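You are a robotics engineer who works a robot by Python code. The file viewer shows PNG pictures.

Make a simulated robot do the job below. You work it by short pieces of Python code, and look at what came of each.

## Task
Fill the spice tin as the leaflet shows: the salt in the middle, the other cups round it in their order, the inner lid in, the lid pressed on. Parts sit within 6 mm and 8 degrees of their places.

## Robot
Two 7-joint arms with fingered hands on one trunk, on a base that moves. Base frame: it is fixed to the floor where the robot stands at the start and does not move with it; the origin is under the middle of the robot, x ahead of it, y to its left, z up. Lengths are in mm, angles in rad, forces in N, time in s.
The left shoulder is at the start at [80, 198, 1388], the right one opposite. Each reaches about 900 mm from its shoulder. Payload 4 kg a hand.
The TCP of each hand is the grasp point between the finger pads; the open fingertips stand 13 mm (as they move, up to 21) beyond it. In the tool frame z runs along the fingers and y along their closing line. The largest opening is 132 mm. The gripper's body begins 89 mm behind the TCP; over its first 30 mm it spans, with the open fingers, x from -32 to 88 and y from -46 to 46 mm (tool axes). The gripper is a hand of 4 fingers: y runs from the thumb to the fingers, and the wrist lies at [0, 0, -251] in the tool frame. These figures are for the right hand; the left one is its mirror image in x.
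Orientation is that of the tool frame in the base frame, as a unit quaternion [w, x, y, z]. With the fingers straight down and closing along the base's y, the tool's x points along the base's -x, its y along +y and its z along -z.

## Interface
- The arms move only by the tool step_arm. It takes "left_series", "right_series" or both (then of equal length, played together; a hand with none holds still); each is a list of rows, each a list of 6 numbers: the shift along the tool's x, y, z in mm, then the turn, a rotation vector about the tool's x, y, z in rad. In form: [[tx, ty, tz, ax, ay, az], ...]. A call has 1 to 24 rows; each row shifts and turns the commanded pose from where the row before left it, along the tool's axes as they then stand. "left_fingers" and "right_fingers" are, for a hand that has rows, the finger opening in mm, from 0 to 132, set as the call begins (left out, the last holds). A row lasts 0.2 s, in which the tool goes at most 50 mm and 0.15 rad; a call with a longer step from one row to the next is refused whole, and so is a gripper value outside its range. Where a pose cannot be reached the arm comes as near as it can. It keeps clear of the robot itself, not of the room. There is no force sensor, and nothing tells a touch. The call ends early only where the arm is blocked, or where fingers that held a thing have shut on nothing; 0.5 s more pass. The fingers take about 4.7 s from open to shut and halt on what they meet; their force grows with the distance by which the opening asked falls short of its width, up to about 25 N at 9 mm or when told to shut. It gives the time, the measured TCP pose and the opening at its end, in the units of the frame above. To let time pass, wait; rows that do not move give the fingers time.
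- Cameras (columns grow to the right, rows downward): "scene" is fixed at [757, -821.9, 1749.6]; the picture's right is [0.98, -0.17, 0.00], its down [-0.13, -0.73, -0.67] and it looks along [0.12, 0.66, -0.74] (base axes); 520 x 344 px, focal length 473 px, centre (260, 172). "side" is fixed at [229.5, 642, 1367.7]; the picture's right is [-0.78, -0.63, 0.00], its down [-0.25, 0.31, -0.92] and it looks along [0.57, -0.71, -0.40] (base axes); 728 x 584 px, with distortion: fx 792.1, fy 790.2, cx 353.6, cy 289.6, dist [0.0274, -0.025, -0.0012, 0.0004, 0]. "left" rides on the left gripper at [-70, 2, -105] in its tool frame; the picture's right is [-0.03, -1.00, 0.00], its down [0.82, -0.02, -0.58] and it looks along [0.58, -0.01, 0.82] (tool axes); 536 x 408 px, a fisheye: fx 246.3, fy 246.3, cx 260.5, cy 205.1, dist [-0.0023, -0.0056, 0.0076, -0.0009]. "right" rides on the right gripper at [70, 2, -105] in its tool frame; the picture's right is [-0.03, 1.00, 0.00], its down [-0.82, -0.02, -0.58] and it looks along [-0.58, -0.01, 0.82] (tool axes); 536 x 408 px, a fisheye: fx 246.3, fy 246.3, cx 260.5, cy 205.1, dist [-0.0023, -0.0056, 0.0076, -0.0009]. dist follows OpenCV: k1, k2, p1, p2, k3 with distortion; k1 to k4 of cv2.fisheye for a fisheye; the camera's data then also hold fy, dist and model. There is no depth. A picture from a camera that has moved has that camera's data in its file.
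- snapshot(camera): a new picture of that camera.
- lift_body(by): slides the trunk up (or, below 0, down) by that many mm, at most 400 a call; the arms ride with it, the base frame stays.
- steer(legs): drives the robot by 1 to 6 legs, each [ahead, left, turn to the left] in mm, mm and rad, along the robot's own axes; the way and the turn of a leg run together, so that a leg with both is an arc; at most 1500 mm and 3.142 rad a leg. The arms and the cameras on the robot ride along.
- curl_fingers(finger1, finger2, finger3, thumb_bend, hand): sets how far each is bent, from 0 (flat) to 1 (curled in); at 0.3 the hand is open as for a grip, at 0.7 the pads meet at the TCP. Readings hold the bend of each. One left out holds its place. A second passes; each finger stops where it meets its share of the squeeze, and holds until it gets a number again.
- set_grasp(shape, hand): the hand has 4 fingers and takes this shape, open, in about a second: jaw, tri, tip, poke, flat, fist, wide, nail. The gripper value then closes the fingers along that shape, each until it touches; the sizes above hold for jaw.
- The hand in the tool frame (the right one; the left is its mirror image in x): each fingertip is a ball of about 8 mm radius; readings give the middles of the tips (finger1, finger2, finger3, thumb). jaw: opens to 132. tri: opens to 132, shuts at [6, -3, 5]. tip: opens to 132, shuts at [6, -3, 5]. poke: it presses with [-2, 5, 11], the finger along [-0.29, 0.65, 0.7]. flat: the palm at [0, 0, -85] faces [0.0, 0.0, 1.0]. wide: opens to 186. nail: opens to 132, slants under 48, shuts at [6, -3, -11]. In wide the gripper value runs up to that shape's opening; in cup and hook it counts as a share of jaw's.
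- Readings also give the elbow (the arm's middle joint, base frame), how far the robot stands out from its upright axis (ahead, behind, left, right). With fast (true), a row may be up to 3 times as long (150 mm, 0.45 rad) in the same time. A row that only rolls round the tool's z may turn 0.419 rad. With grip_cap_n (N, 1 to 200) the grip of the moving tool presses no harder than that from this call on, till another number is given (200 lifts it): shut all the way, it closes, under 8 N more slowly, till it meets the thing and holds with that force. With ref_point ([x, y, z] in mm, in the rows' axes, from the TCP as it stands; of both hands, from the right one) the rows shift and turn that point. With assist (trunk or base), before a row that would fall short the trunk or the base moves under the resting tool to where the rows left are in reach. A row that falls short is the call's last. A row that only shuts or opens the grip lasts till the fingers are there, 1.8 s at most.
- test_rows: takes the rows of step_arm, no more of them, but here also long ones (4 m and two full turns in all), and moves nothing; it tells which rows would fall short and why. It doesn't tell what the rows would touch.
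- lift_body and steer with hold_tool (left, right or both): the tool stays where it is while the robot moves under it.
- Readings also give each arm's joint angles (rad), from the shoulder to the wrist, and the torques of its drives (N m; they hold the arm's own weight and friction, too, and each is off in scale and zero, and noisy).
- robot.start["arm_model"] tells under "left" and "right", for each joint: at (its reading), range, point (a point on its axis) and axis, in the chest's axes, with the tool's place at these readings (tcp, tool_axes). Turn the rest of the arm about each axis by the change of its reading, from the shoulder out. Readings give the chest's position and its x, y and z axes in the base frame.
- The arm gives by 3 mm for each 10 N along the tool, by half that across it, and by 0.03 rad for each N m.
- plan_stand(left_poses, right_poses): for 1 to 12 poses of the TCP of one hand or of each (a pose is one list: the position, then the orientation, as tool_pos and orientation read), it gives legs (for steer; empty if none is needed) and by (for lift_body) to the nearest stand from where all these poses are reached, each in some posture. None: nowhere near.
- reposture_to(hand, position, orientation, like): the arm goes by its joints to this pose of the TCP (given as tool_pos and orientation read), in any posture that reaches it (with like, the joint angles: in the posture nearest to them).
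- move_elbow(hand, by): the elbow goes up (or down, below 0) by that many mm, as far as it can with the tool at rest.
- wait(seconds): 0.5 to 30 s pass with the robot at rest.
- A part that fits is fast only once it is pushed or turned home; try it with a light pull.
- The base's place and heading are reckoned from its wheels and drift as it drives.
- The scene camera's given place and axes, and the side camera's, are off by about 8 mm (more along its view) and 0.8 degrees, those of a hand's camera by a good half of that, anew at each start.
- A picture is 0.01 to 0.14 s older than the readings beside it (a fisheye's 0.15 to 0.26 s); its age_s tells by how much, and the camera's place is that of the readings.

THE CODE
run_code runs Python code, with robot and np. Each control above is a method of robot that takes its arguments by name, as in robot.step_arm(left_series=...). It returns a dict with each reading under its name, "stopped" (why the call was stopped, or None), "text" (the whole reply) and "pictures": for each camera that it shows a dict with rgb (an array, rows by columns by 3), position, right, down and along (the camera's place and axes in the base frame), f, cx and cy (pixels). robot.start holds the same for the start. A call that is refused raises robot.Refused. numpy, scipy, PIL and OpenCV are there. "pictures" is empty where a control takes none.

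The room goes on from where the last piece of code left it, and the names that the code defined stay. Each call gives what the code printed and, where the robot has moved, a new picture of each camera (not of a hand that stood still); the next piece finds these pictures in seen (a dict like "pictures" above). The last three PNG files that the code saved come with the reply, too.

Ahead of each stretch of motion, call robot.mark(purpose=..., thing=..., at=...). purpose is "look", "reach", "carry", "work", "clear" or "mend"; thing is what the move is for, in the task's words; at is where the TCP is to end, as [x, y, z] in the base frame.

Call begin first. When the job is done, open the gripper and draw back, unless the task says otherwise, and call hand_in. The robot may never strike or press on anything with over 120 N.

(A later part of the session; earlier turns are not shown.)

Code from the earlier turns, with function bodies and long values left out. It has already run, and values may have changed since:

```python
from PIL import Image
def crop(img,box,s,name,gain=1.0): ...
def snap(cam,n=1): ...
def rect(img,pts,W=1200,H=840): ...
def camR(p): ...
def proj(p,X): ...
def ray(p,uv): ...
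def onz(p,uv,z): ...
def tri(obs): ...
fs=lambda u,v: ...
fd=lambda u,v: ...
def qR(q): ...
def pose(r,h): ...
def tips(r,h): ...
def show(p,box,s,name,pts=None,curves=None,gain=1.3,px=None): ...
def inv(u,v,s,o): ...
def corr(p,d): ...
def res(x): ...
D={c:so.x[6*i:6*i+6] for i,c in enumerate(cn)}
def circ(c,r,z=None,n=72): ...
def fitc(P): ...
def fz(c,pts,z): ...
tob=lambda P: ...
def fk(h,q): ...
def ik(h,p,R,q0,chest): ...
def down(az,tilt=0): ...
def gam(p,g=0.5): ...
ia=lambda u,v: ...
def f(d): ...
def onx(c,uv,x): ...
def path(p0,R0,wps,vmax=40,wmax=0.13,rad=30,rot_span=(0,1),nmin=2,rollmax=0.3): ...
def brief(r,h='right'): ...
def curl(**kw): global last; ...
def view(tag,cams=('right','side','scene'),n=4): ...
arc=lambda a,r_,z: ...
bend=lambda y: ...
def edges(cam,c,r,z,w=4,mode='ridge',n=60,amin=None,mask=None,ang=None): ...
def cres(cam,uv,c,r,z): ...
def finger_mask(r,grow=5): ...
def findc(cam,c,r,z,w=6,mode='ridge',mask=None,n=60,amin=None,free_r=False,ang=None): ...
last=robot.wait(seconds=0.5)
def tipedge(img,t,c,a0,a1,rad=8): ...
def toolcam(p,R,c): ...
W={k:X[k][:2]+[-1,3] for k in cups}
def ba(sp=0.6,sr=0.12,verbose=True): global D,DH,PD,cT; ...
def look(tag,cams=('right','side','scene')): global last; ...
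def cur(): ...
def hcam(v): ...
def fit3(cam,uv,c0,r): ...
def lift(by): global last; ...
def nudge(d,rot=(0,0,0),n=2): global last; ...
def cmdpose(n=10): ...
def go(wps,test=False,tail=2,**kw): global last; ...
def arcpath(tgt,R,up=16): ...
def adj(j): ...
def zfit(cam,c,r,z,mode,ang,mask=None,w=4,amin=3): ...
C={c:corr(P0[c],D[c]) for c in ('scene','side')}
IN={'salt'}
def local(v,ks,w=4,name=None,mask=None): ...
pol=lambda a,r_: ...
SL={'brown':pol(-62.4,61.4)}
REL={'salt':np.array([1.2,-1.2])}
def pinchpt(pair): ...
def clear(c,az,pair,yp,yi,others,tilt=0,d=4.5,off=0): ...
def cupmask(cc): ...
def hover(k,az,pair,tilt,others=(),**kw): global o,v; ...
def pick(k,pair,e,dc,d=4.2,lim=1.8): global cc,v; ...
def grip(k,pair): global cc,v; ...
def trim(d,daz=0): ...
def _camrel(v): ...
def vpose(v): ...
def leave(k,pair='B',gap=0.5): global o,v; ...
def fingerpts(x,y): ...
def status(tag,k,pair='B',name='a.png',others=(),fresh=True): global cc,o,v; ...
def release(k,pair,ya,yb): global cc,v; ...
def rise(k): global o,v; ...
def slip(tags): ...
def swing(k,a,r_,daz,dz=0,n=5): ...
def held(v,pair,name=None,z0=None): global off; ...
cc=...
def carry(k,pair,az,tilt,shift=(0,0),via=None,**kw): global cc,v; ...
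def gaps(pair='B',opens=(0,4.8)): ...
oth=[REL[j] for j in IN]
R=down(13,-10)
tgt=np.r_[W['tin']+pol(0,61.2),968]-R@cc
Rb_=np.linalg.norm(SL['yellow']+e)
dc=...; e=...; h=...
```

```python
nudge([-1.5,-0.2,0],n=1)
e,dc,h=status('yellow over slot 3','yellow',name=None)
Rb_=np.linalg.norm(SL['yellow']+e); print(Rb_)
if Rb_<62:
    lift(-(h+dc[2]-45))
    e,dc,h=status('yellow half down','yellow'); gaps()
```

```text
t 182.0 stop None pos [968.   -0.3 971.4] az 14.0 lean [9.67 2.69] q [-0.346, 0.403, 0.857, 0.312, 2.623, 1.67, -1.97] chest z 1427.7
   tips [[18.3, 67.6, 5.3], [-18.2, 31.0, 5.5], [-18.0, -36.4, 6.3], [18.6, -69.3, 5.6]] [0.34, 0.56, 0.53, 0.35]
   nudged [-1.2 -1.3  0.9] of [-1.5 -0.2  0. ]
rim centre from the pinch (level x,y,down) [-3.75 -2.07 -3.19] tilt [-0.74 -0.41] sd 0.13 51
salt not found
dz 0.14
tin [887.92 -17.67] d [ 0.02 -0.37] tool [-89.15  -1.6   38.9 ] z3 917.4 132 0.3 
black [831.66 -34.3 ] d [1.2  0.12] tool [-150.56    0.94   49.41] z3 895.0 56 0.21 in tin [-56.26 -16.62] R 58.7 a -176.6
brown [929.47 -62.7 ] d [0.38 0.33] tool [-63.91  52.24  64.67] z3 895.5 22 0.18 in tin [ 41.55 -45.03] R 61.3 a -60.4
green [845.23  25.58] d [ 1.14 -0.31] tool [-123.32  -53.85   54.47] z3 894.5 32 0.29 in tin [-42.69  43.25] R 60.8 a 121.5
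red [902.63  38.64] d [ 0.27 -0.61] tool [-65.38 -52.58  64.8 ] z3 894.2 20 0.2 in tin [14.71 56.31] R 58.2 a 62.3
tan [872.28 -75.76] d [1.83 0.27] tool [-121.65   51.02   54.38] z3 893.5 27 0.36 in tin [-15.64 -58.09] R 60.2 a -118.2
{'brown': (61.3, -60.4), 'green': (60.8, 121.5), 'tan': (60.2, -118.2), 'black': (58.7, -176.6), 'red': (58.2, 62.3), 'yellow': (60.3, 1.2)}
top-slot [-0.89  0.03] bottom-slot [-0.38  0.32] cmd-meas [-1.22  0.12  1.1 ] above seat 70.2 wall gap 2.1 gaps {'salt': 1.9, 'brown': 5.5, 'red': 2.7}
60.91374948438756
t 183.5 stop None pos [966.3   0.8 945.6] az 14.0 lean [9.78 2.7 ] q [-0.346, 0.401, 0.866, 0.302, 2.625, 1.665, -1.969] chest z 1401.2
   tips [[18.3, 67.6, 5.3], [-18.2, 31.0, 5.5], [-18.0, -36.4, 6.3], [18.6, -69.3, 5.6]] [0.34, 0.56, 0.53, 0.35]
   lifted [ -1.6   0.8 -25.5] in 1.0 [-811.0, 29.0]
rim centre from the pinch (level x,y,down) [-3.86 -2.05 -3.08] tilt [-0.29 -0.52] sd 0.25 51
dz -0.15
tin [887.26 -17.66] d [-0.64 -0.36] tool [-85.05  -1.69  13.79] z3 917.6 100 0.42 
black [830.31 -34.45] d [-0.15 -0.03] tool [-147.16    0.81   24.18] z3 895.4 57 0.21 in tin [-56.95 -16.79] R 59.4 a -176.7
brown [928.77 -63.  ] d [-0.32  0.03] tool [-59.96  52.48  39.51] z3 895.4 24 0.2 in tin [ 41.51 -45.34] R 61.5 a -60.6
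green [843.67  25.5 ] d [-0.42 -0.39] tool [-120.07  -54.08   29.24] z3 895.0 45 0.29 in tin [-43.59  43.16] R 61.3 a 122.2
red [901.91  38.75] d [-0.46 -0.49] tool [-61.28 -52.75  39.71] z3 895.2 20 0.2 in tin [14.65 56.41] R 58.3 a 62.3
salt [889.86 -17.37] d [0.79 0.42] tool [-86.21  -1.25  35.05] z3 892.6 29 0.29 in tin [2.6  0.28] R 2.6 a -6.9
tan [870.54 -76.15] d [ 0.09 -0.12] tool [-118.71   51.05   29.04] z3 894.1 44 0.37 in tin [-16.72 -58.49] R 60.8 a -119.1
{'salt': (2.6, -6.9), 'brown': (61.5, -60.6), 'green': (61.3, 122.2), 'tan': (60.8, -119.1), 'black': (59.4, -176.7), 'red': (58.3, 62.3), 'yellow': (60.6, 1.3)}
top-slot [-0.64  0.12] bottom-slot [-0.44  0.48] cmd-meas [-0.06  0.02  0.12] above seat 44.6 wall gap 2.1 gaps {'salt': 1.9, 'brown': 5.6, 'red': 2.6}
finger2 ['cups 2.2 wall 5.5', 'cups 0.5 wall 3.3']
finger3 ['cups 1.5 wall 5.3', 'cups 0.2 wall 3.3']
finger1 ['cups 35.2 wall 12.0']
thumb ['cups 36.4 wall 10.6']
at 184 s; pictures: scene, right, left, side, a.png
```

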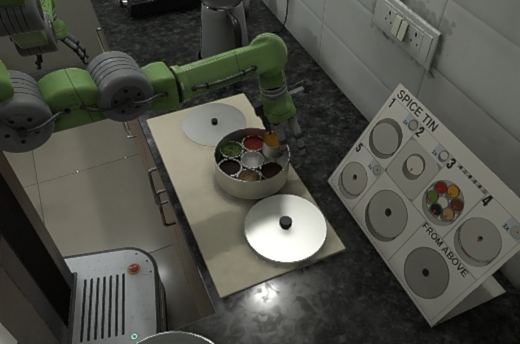

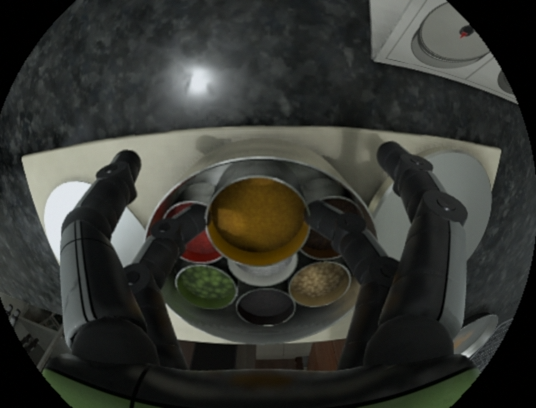

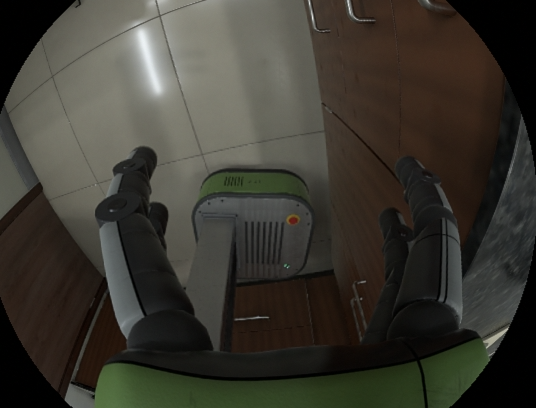

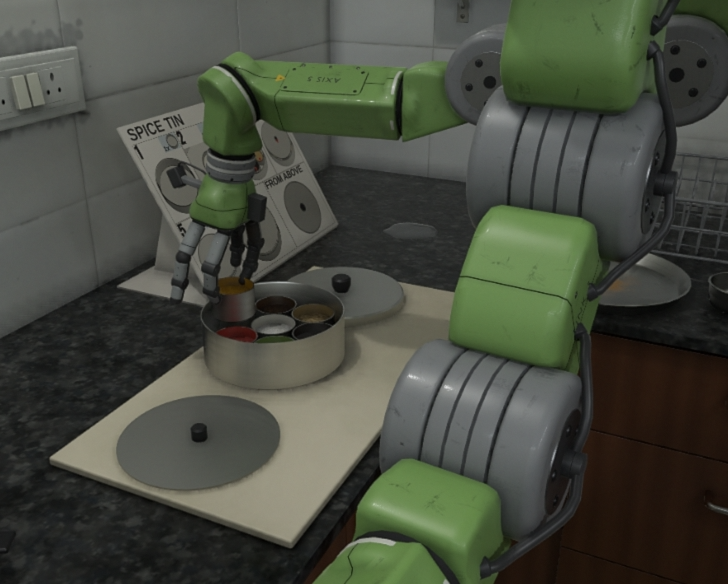

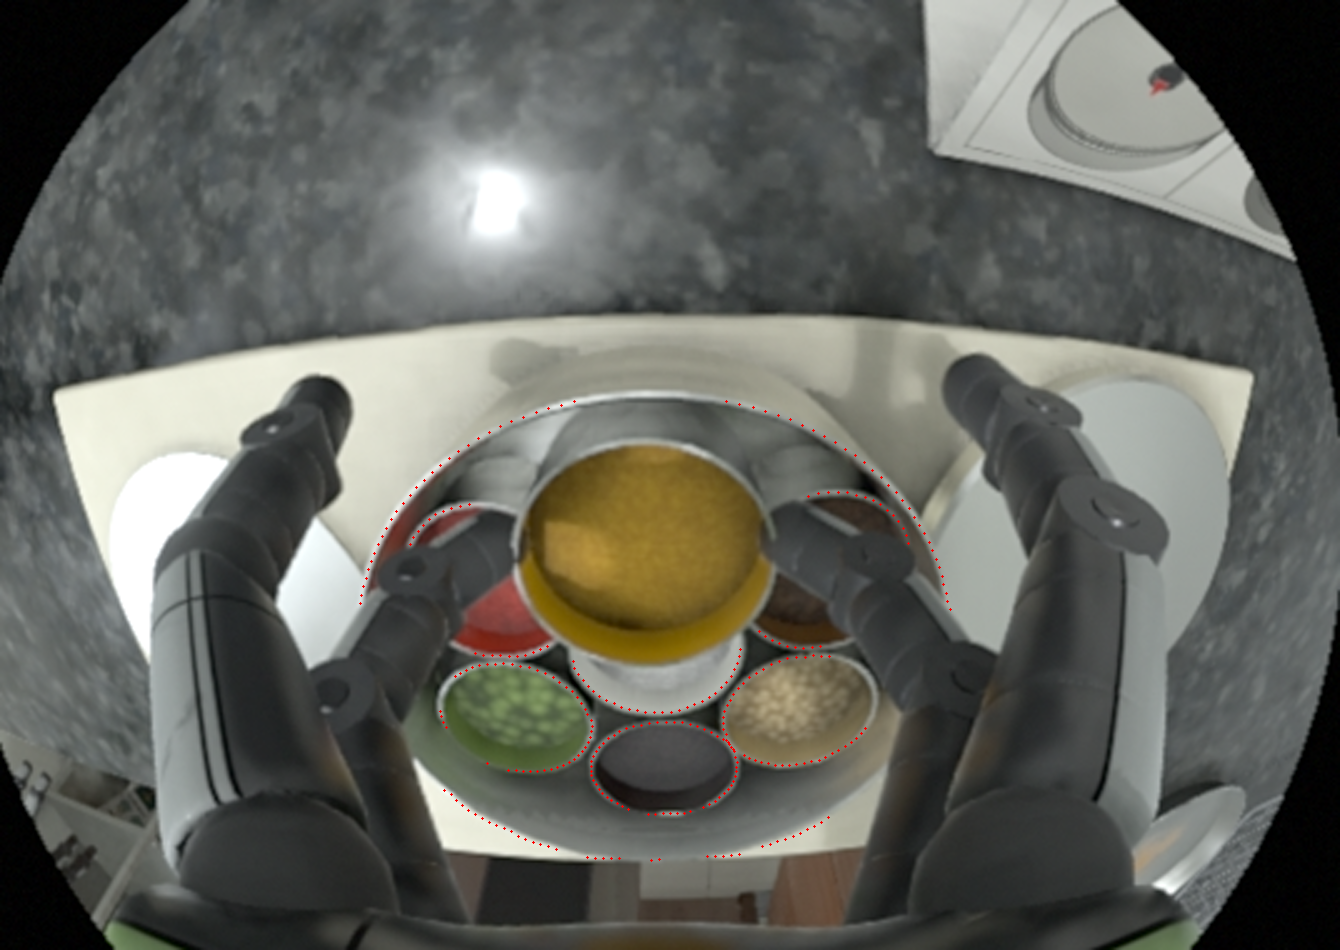

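```python
nudge([1.3,-0.4,0],n=1)
lift(-(h+dc[2]-0.2))
e,dc,h=status('yellow down','yellow'); gaps()
```

```text
t 184.5 stop None pos [967.6   0.8 944.9] az 14.0 lean [9.67 2.69] q [-0.344, 0.41, 0.857, 0.298, 2.627, 1.662, -1.967] chest z 1401.2
   tips [[18.3, 67.6, 5.3], [-18.2, 31.0, 5.5], [-18.0, -36.4, 6.3], [18.6, -69.3, 5.6]] [0.34, 0.56, 0.53, 0.35]
   nudged [ 0.9 -0.3 -0.4] of [ 1.3 -0.4  0. ]
t 185.7 stop None pos [968.5  -0.9 902.4] az 13.9 lean [9.58 2.55] q [-0.344, 0.412, 0.852, 0.3, 2.625, 1.663, -1.969] chest z 1357.4
   tips [[18.3, 67.6, 5.3], [-18.2, 31.0, 5.5], [-18.0, -36.4, 6.3], [18.6, -69.3, 5.6]] [0.34, 0.56, 0.53, 0.35]
   lifted [  0.9  -1.7 -42.5] in 1.2 [-766.0, 74.0]
rim centre from the pinch (level x,y,down) [-3.74 -2.12 -3.32] tilt [-0.8  -0.63] sd 0.14 42
dz -0.28
tin [887.56 -17.76] d [-0.34 -0.46] tool [-78.4   -2.35 -29.49] z3 917.8 34 0.24 
black [829.65 -34.75] d [-0.81 -0.33] tool [-141.45    0.17  -19.12] z3 896.3 55 0.18 in tin [-57.91 -16.99] R 60.3 a -176.8
brown [928.51 -63.7 ] d [-0.59 -0.66] tool [-53.84  52.15  -3.8 ] z3 896.8 29 0.24 in tin [ 40.95 -45.94] R 61.5 a -61.4
green [843.27  25.59] d [-0.82 -0.3 ] tool [-114.09  -55.09  -14.21] z3 895.0 38 0.19 in tin [-44.29  43.35] R 62.0 a 122.5
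red [901.73  38.91] d [-0.63 -0.33] tool [-55.05 -53.89  -3.83] z3 896.4 29 0.14 in tin [14.17 56.68] R 58.4 a 62.9
salt [888.6  -18.15] d [-0.47 -0.36] tool [-81.16  -1.68  -8.51] z3 894.4 56 0.54 in tin [ 1.04 -0.39] R 1.1 a -33.9
tan [869.83 -76.67] d [-0.62 -0.65] tool [-113.01   50.57  -14.21] z3 894.6 37 0.31 in tin [-17.73 -58.91] R 61.5 a -119.9
tin by the salt [887.43 -17.66]
{'salt': (1.3, -35.8), 'brown': (61.7, -61.4), 'green': (61.8, 122.5), 'tan': (61.6, -119.7), 'black': (60.2, -176.6), 'red': (58.4, 62.7), 'yellow': (61.8, 0.6)}
top-slot [ 0.71 -0.28] bottom-slot [1.27 0.16] cmd-meas [-0.45 -0.08 -0.68] above seat 0.9 wall gap 0.5 gaps {'salt': 3.5, 'brown': 5.8, 'red': 4.1}
finger2 ['cups 2.7 wall 4.2', 'cups 1.2 wall 2.0']
finger3 ['cups 2.7 wall 4.8', 'cups 1.4 wall 2.8']
finger1 ['cups 36.2 wall 13.2']
thumb ['cups 37.4 wall 11.1']
at 186 s; pictures: scene, right, left, side, a.png
```

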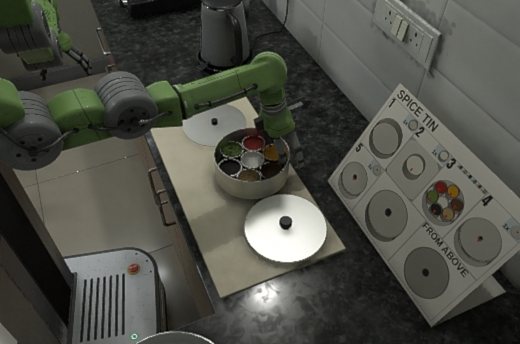

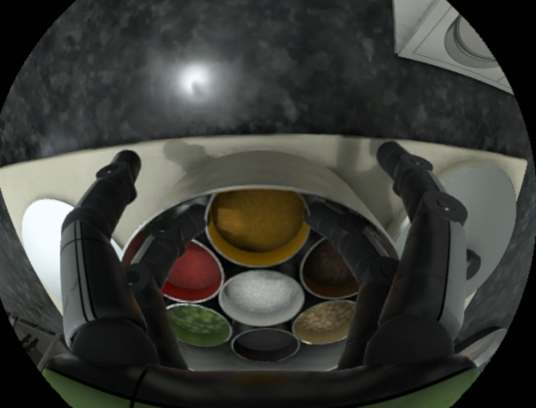

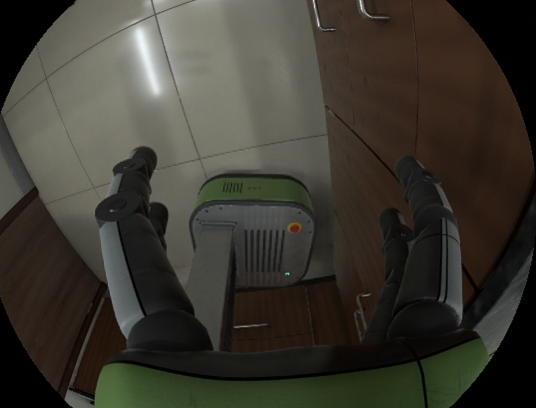

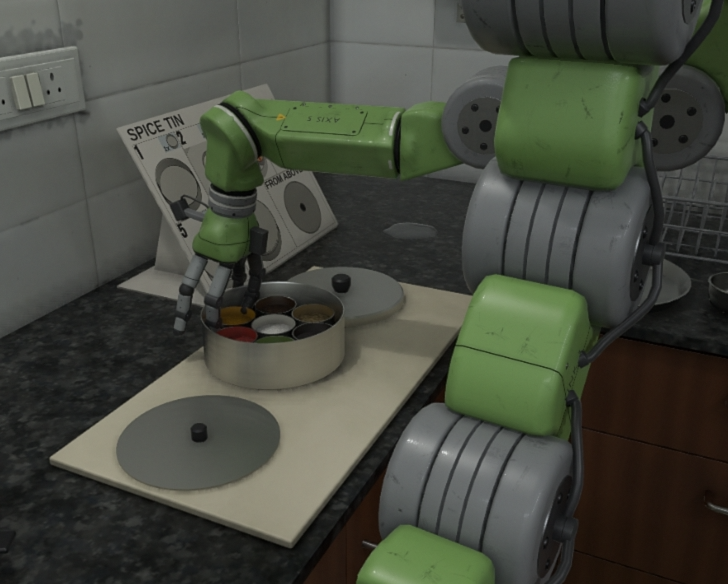

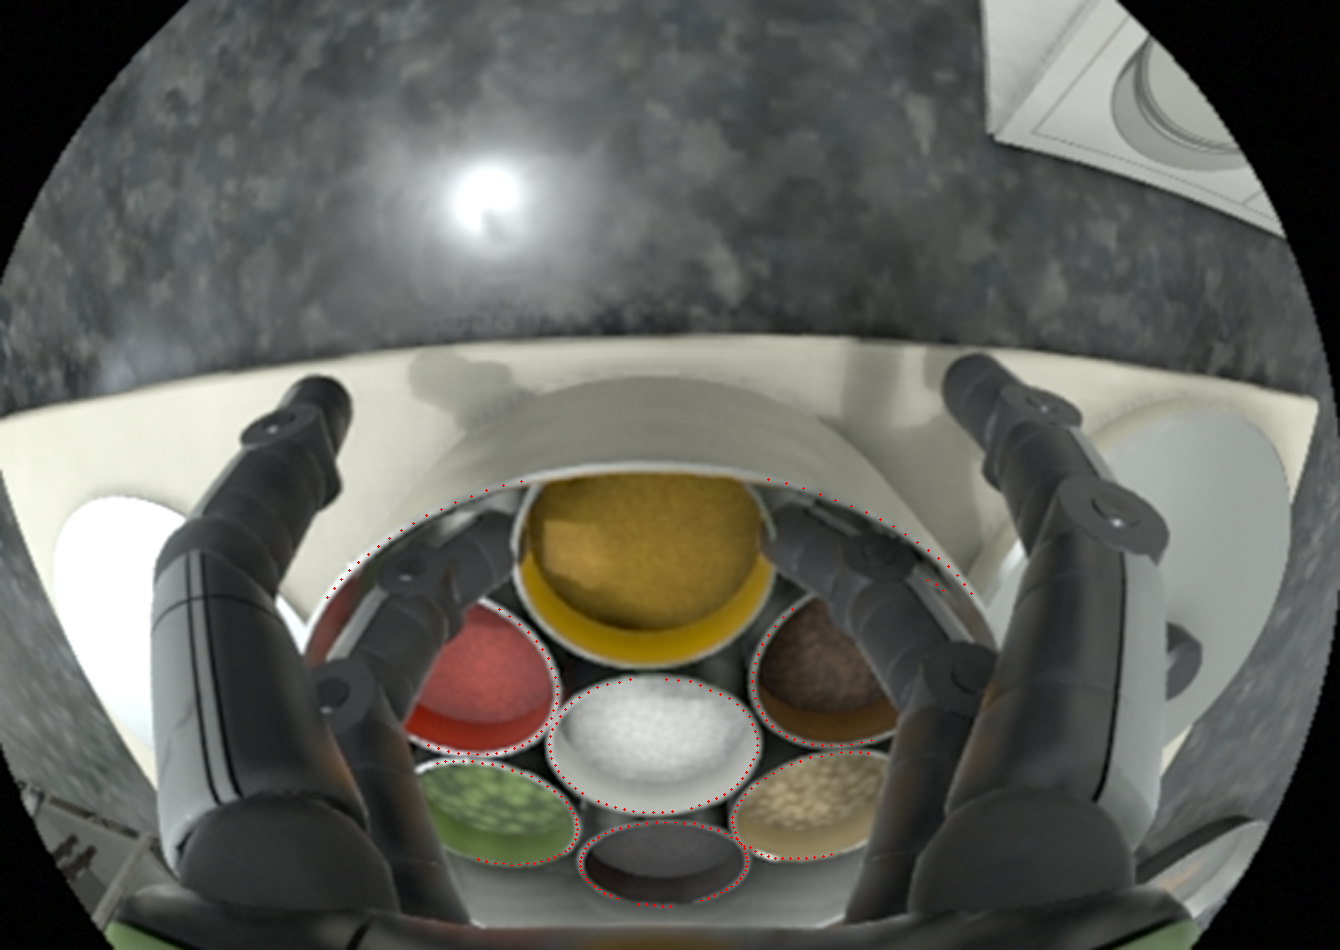

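```python
print(cc)
release('yellow','B',38.2,38.2)
```

```text
[-21.11  -2.13   1.09]
t 187.4 stop None pos [968.8  -0.8 902.3] az 13.9 lean [9.45 2.65] q [-0.344, 0.414, 0.852, 0.3, 2.625, 1.663, -1.969] chest z 1357.4
   tips [[18.3, 67.6, 5.3], [-18.0, 34.9, 5.1], [-18.2, -40.8, 5.5], [18.5, -68.5, 6.2]] [0.34, 0.54, 0.5, 0.36]
rim centre from the pinch (level x,y,down) [-3.55 -1.31 -2.95] tilt [-0.13 -0.39] sd 0.11 45
cup moved [0.12 0.8  0.41]
Traceback (most recent call last):
  File "code87", line 2, in <module>
    release('yellow','B',38.2,38.2)
    ~~~~~~~^^^^^^^^^^^^^^^^^^^^^^^^
  File "code66", line 9, in release
    assert f[i][1]-c2[1]>36.3 and c2[1]-f[j][1]>36.3 and np.linalg.norm(c2-cc)<1.8,'release not clean'
           ^^^^^^^^^^^^^^^^^^^^^^^^^^^^^^^^^^^^^^^^^^^^^^^^^^^^^^^^^^^^^^^^^^^^^^^
AssertionError: release not clean
at 187 s; pictures: scene, side, a.png
```

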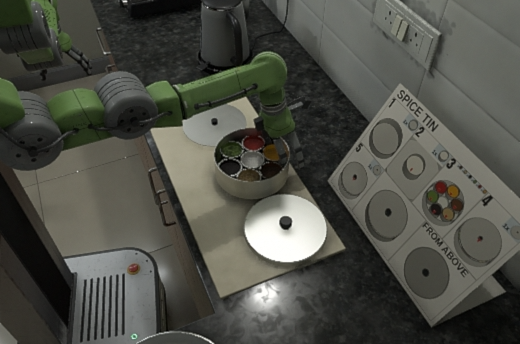

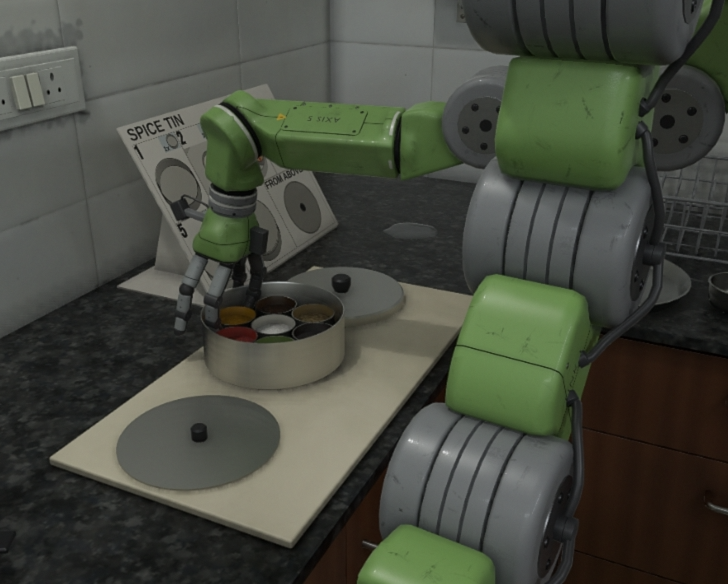

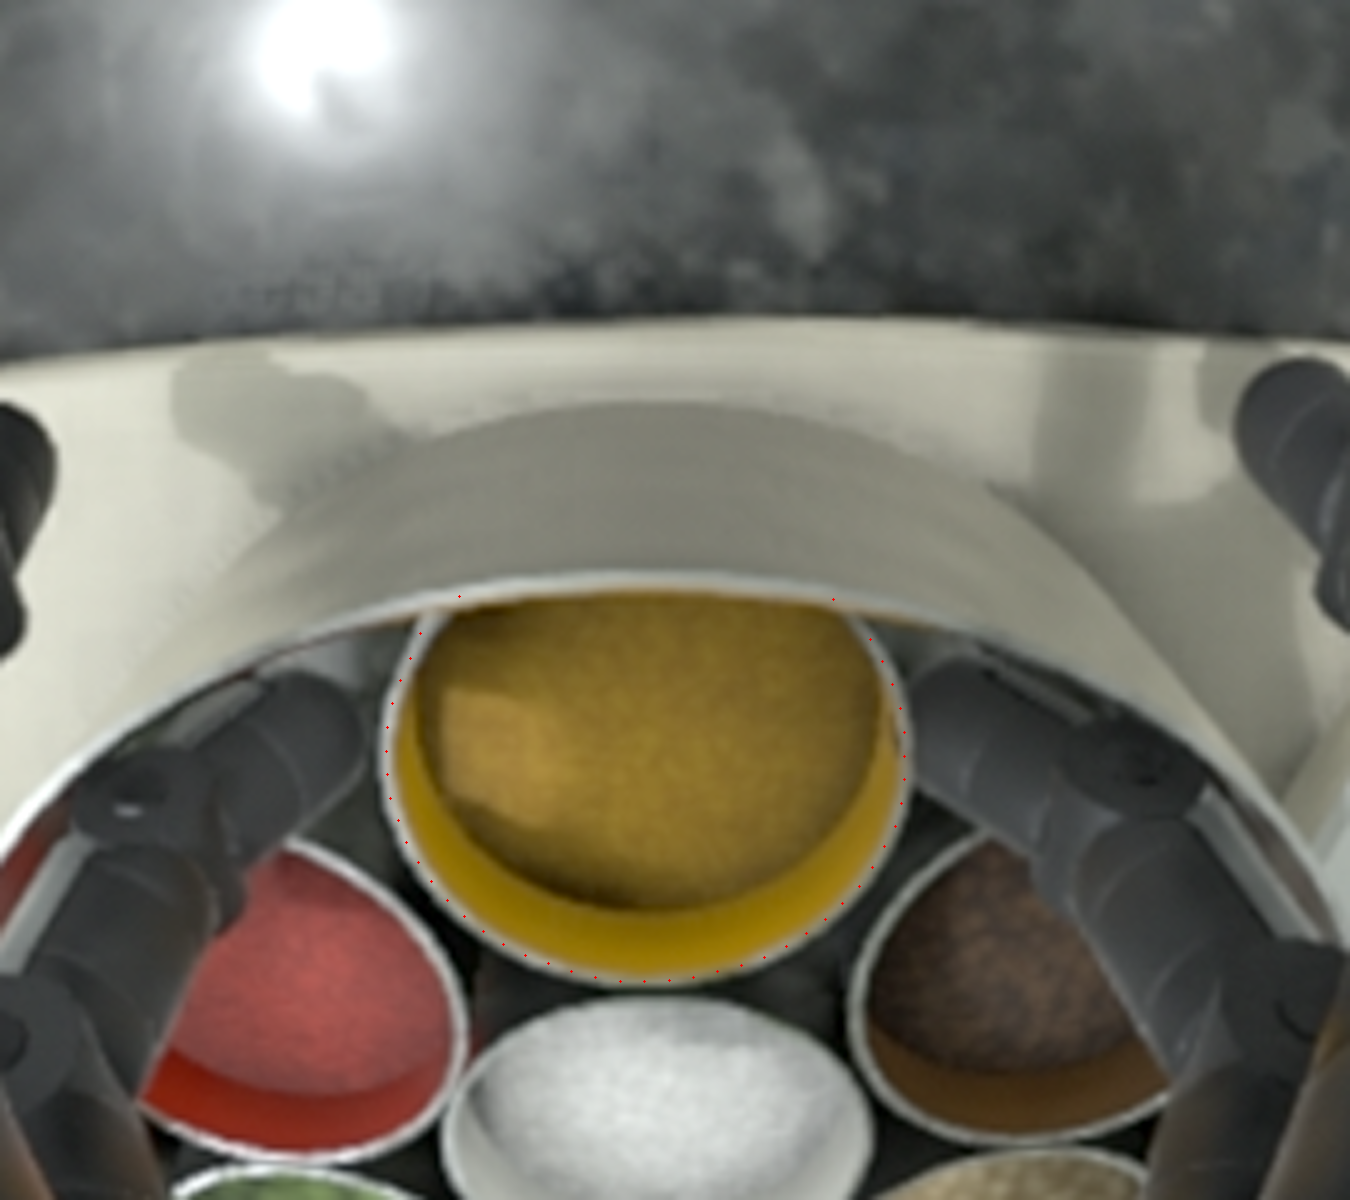

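```python
v=look('yellow free'); c2,tl=held(v,'B','a.png'); print(c2, last['right_fingertips'])
```

```text
rim centre from the pinch (level x,y,down) [-3.46 -1.1  -3.06] tilt [-0.38 -0.47] sd 0.13 45
[-20.88  -1.12   1.39] [[18.3, 67.6, 5.3], [-18.3, 35.3, 4.4], [-17.2, -41.3, 5.5], [18.2, -70.0, 4.9]]
at 188 s; pictures: scene, side, a.png
```

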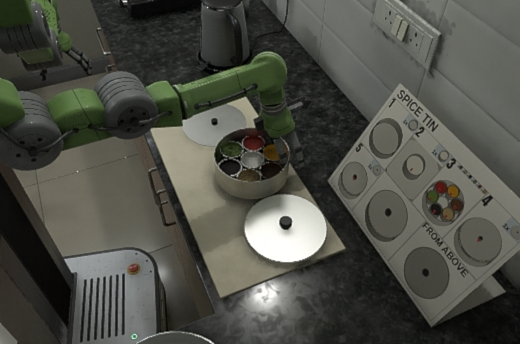

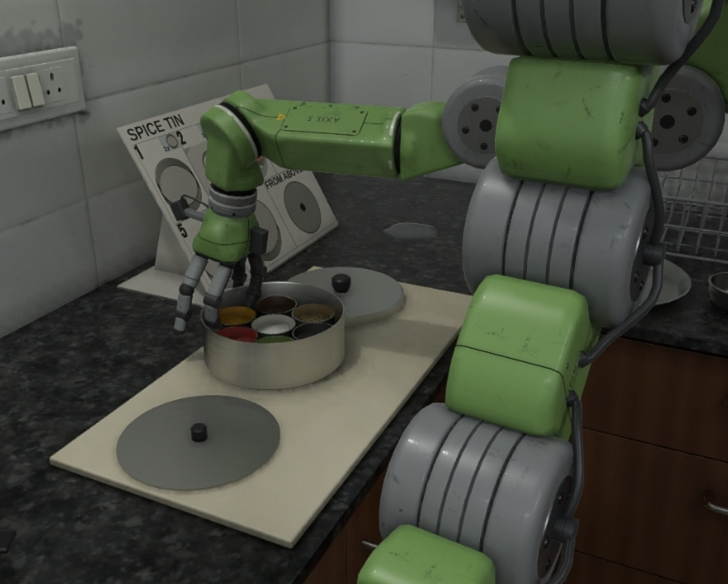

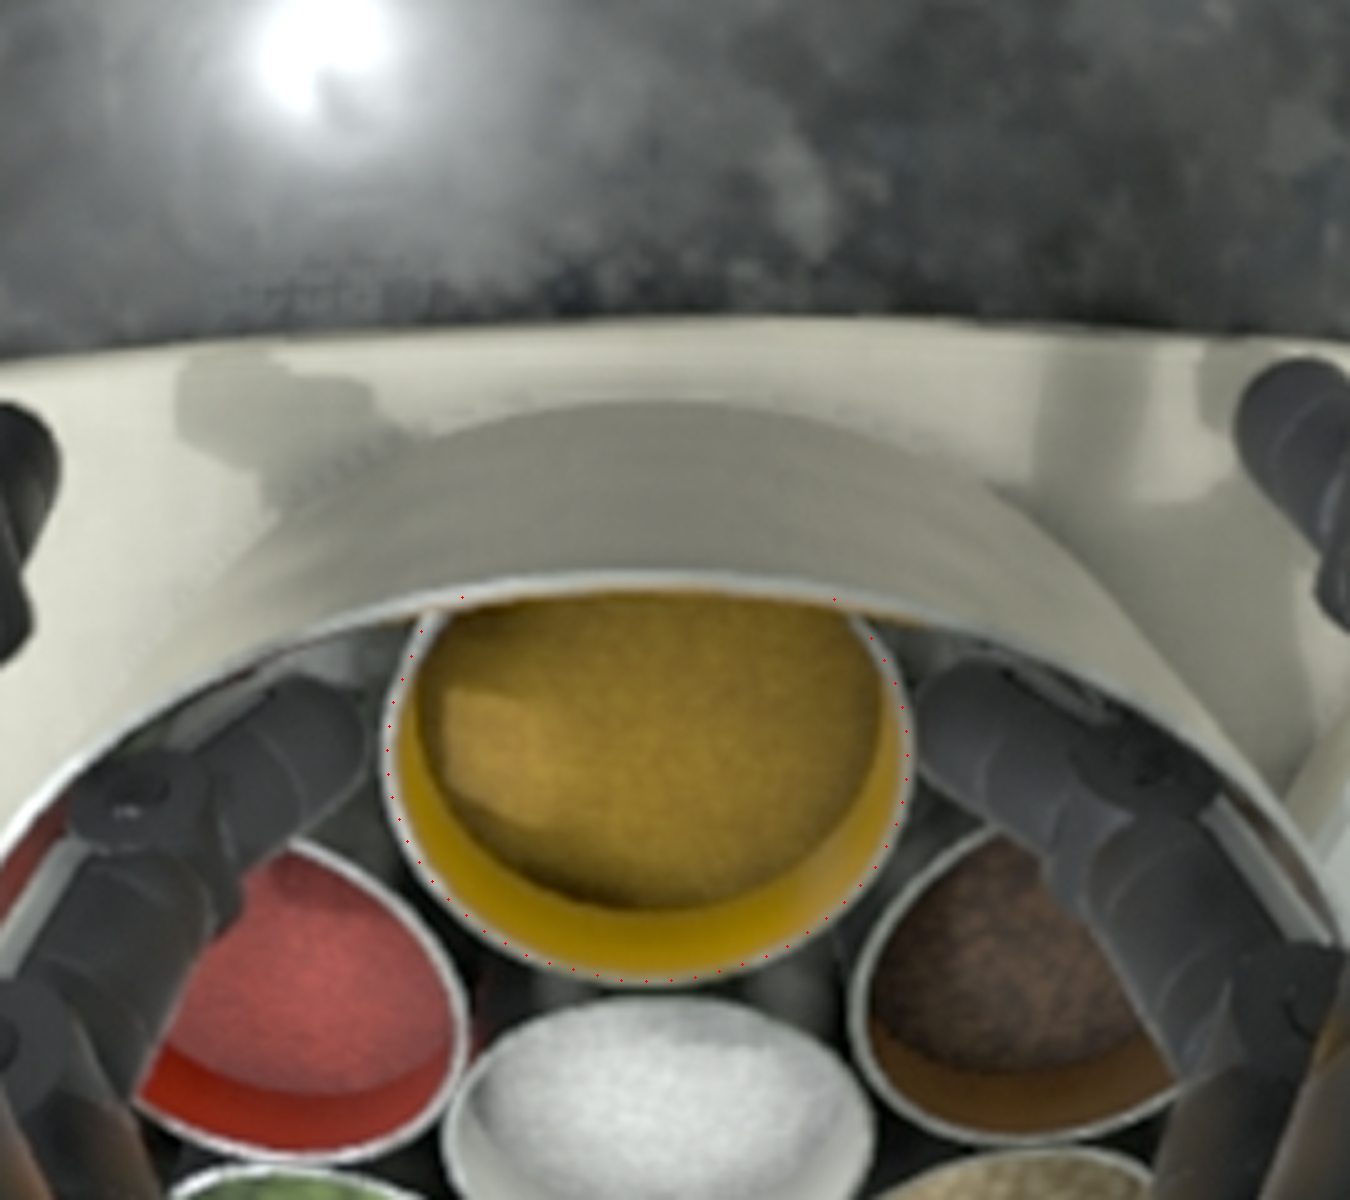

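```python
rise('yellow')
```

```text
t 189.2 stop None pos [967.1   0.5 970.6] az 14.0 lean [9.56 2.67] q [-0.346, 0.412, 0.859, 0.293, 2.625, 1.663, -1.967] chest z 1425.7
   tips [[18.3, 67.6, 5.3], [-18.3, 35.3, 4.4], [-17.2, -41.3, 5.5], [18.1, -70.2, 6.3]] [0.34, 0.53, 0.5, 0.35]
   lifted [-1.7  1.3 68.3] in 1.3 [-836.0, 4.0]
dz 0.22
tin [887.26 -17.  ] d [-0.64  0.3 ] tool [-89.19  -2.36  37.97] z3 917.8 130 0.35 
black [830.7  -33.62] d [0.24 0.8 ] tool [-150.86    0.05   48.61] z3 895.5 60 0.21 in tin [-56.56 -16.62] R 58.9 a -176.7
brown [928.65 -62.6 ] d [-0.44  0.44] tool [-64.19  51.97  63.68] z3 895.3 44 0.2 in tin [ 41.39 -45.59] R 61.6 a -60.9
green [844.06  26.25] d [-0.03  0.36] tool [-123.78  -54.77   53.49] z3 895.1 50 0.21 in tin [-43.2   43.26] R 61.1 a 121.9
red [901.61  39.87] d [-0.76  0.63] tool [-65.53 -53.99  63.69] z3 895.0 44 0.21 in tin [14.35 56.87] R 58.7 a 62.7
salt [888.63 -17.32] d [-0.44  0.47] tool [-91.61  -1.67  59.  ] z3 892.6 51 0.55 in tin [ 1.37 -0.32] R 1.4 a -26.3
tan [871.01 -75.42] d [0.56 0.6 ] tool [-122.34   50.4    53.5 ] z3 893.5 39 0.36 in tin [-16.25 -58.42] R 60.6 a -118.6
yellow [947.4   -3.04] d [-0.95  0.36] tool [-32.04  -1.23  69.44] z3 895.1 48 0.26 in tin [60.14 13.96] R 61.7 a -0.0
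at 189 s; pictures: scene, right, left, side, b.png
```

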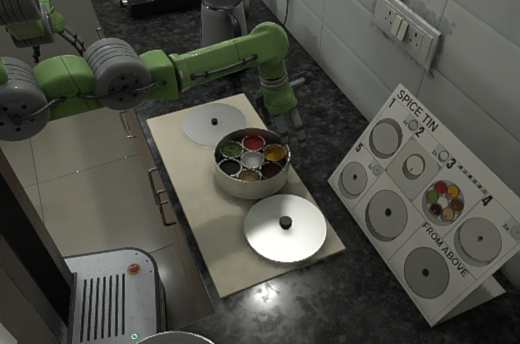

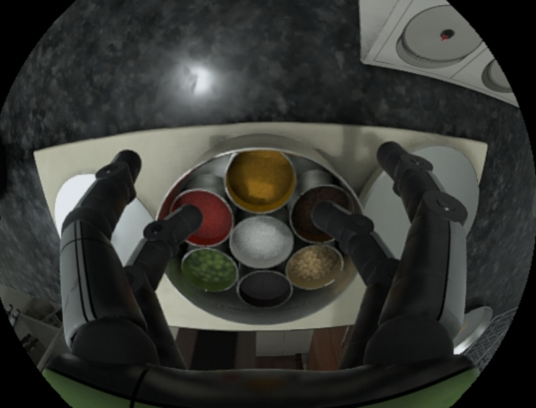

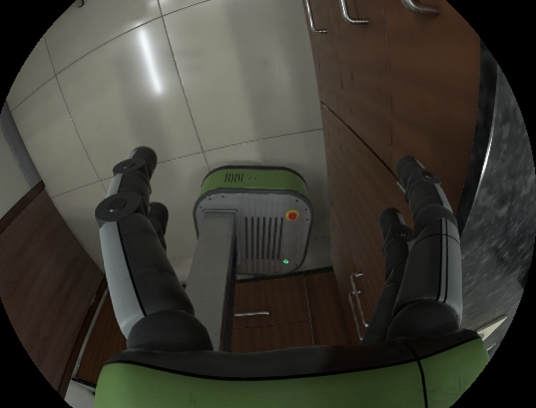

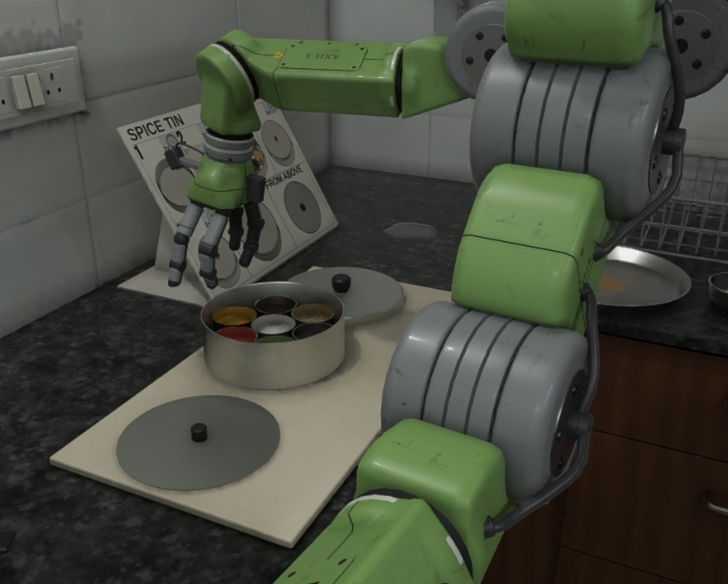

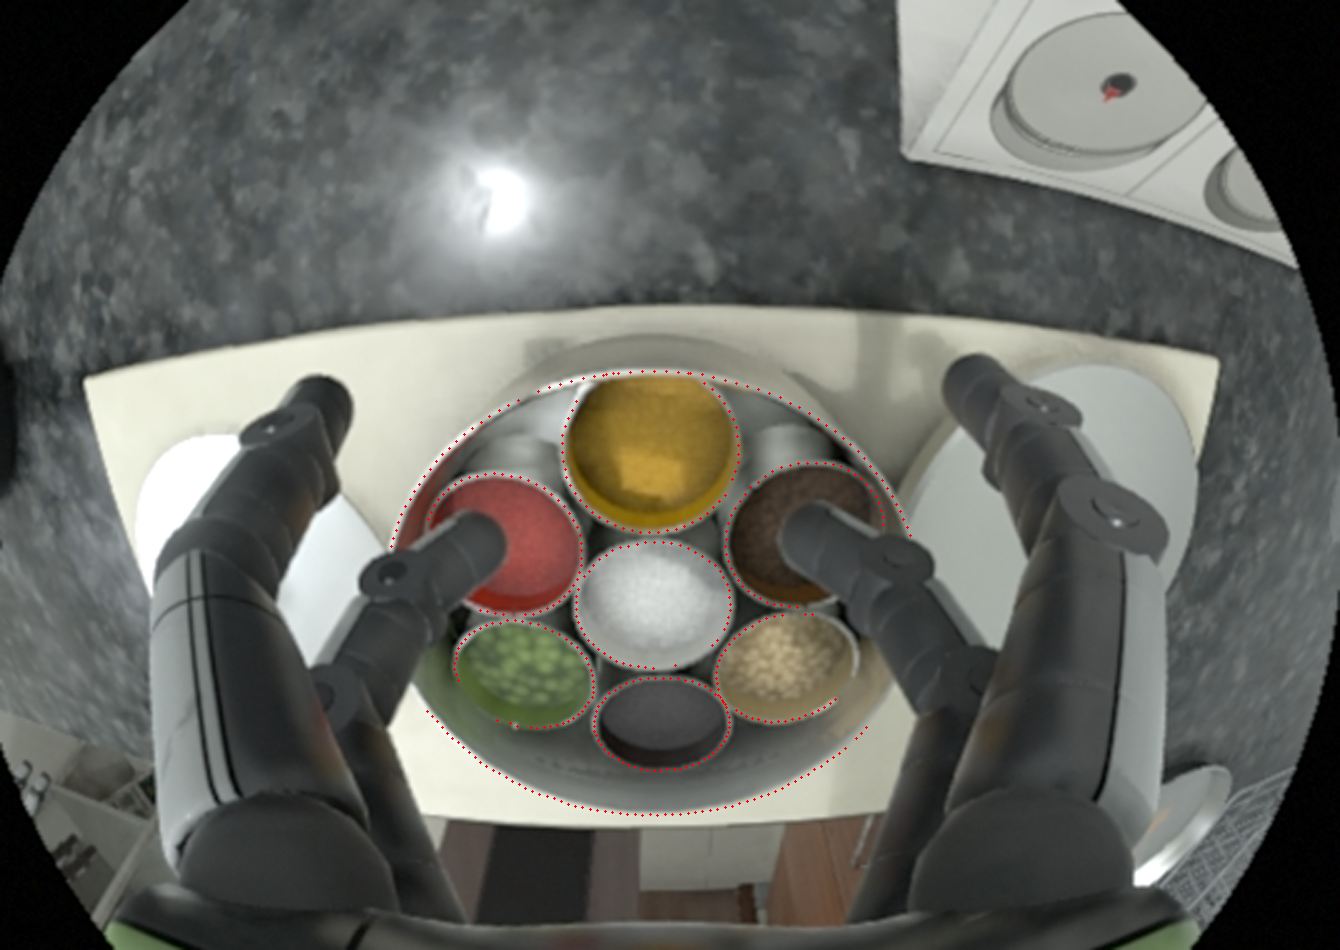

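```python
print(C.keys(), type(D))
sc=snap('scene',16); sd=snap('side',16)
a=show(sc,(410,165,480,235),10,None); b=show(sc,(210,120,300,190),10,None)
Image.fromarray(np.concatenate([a,b],1)).save('a.png')
a=show(gam(sd,0.7),(175,410,225,455),14,None); b=show(gam(sd,0.7),(316,260,366,305),14,None)
Image.fromarray(np.concatenate([a,b],1)).save('b.png')
show(sc,(325,80,520,330),6,'c.png');
```

```text
dict_keys(['scene', 'side']) <class 'dict'>
at 189 s; pictures: a.png, b.png, c.png
```

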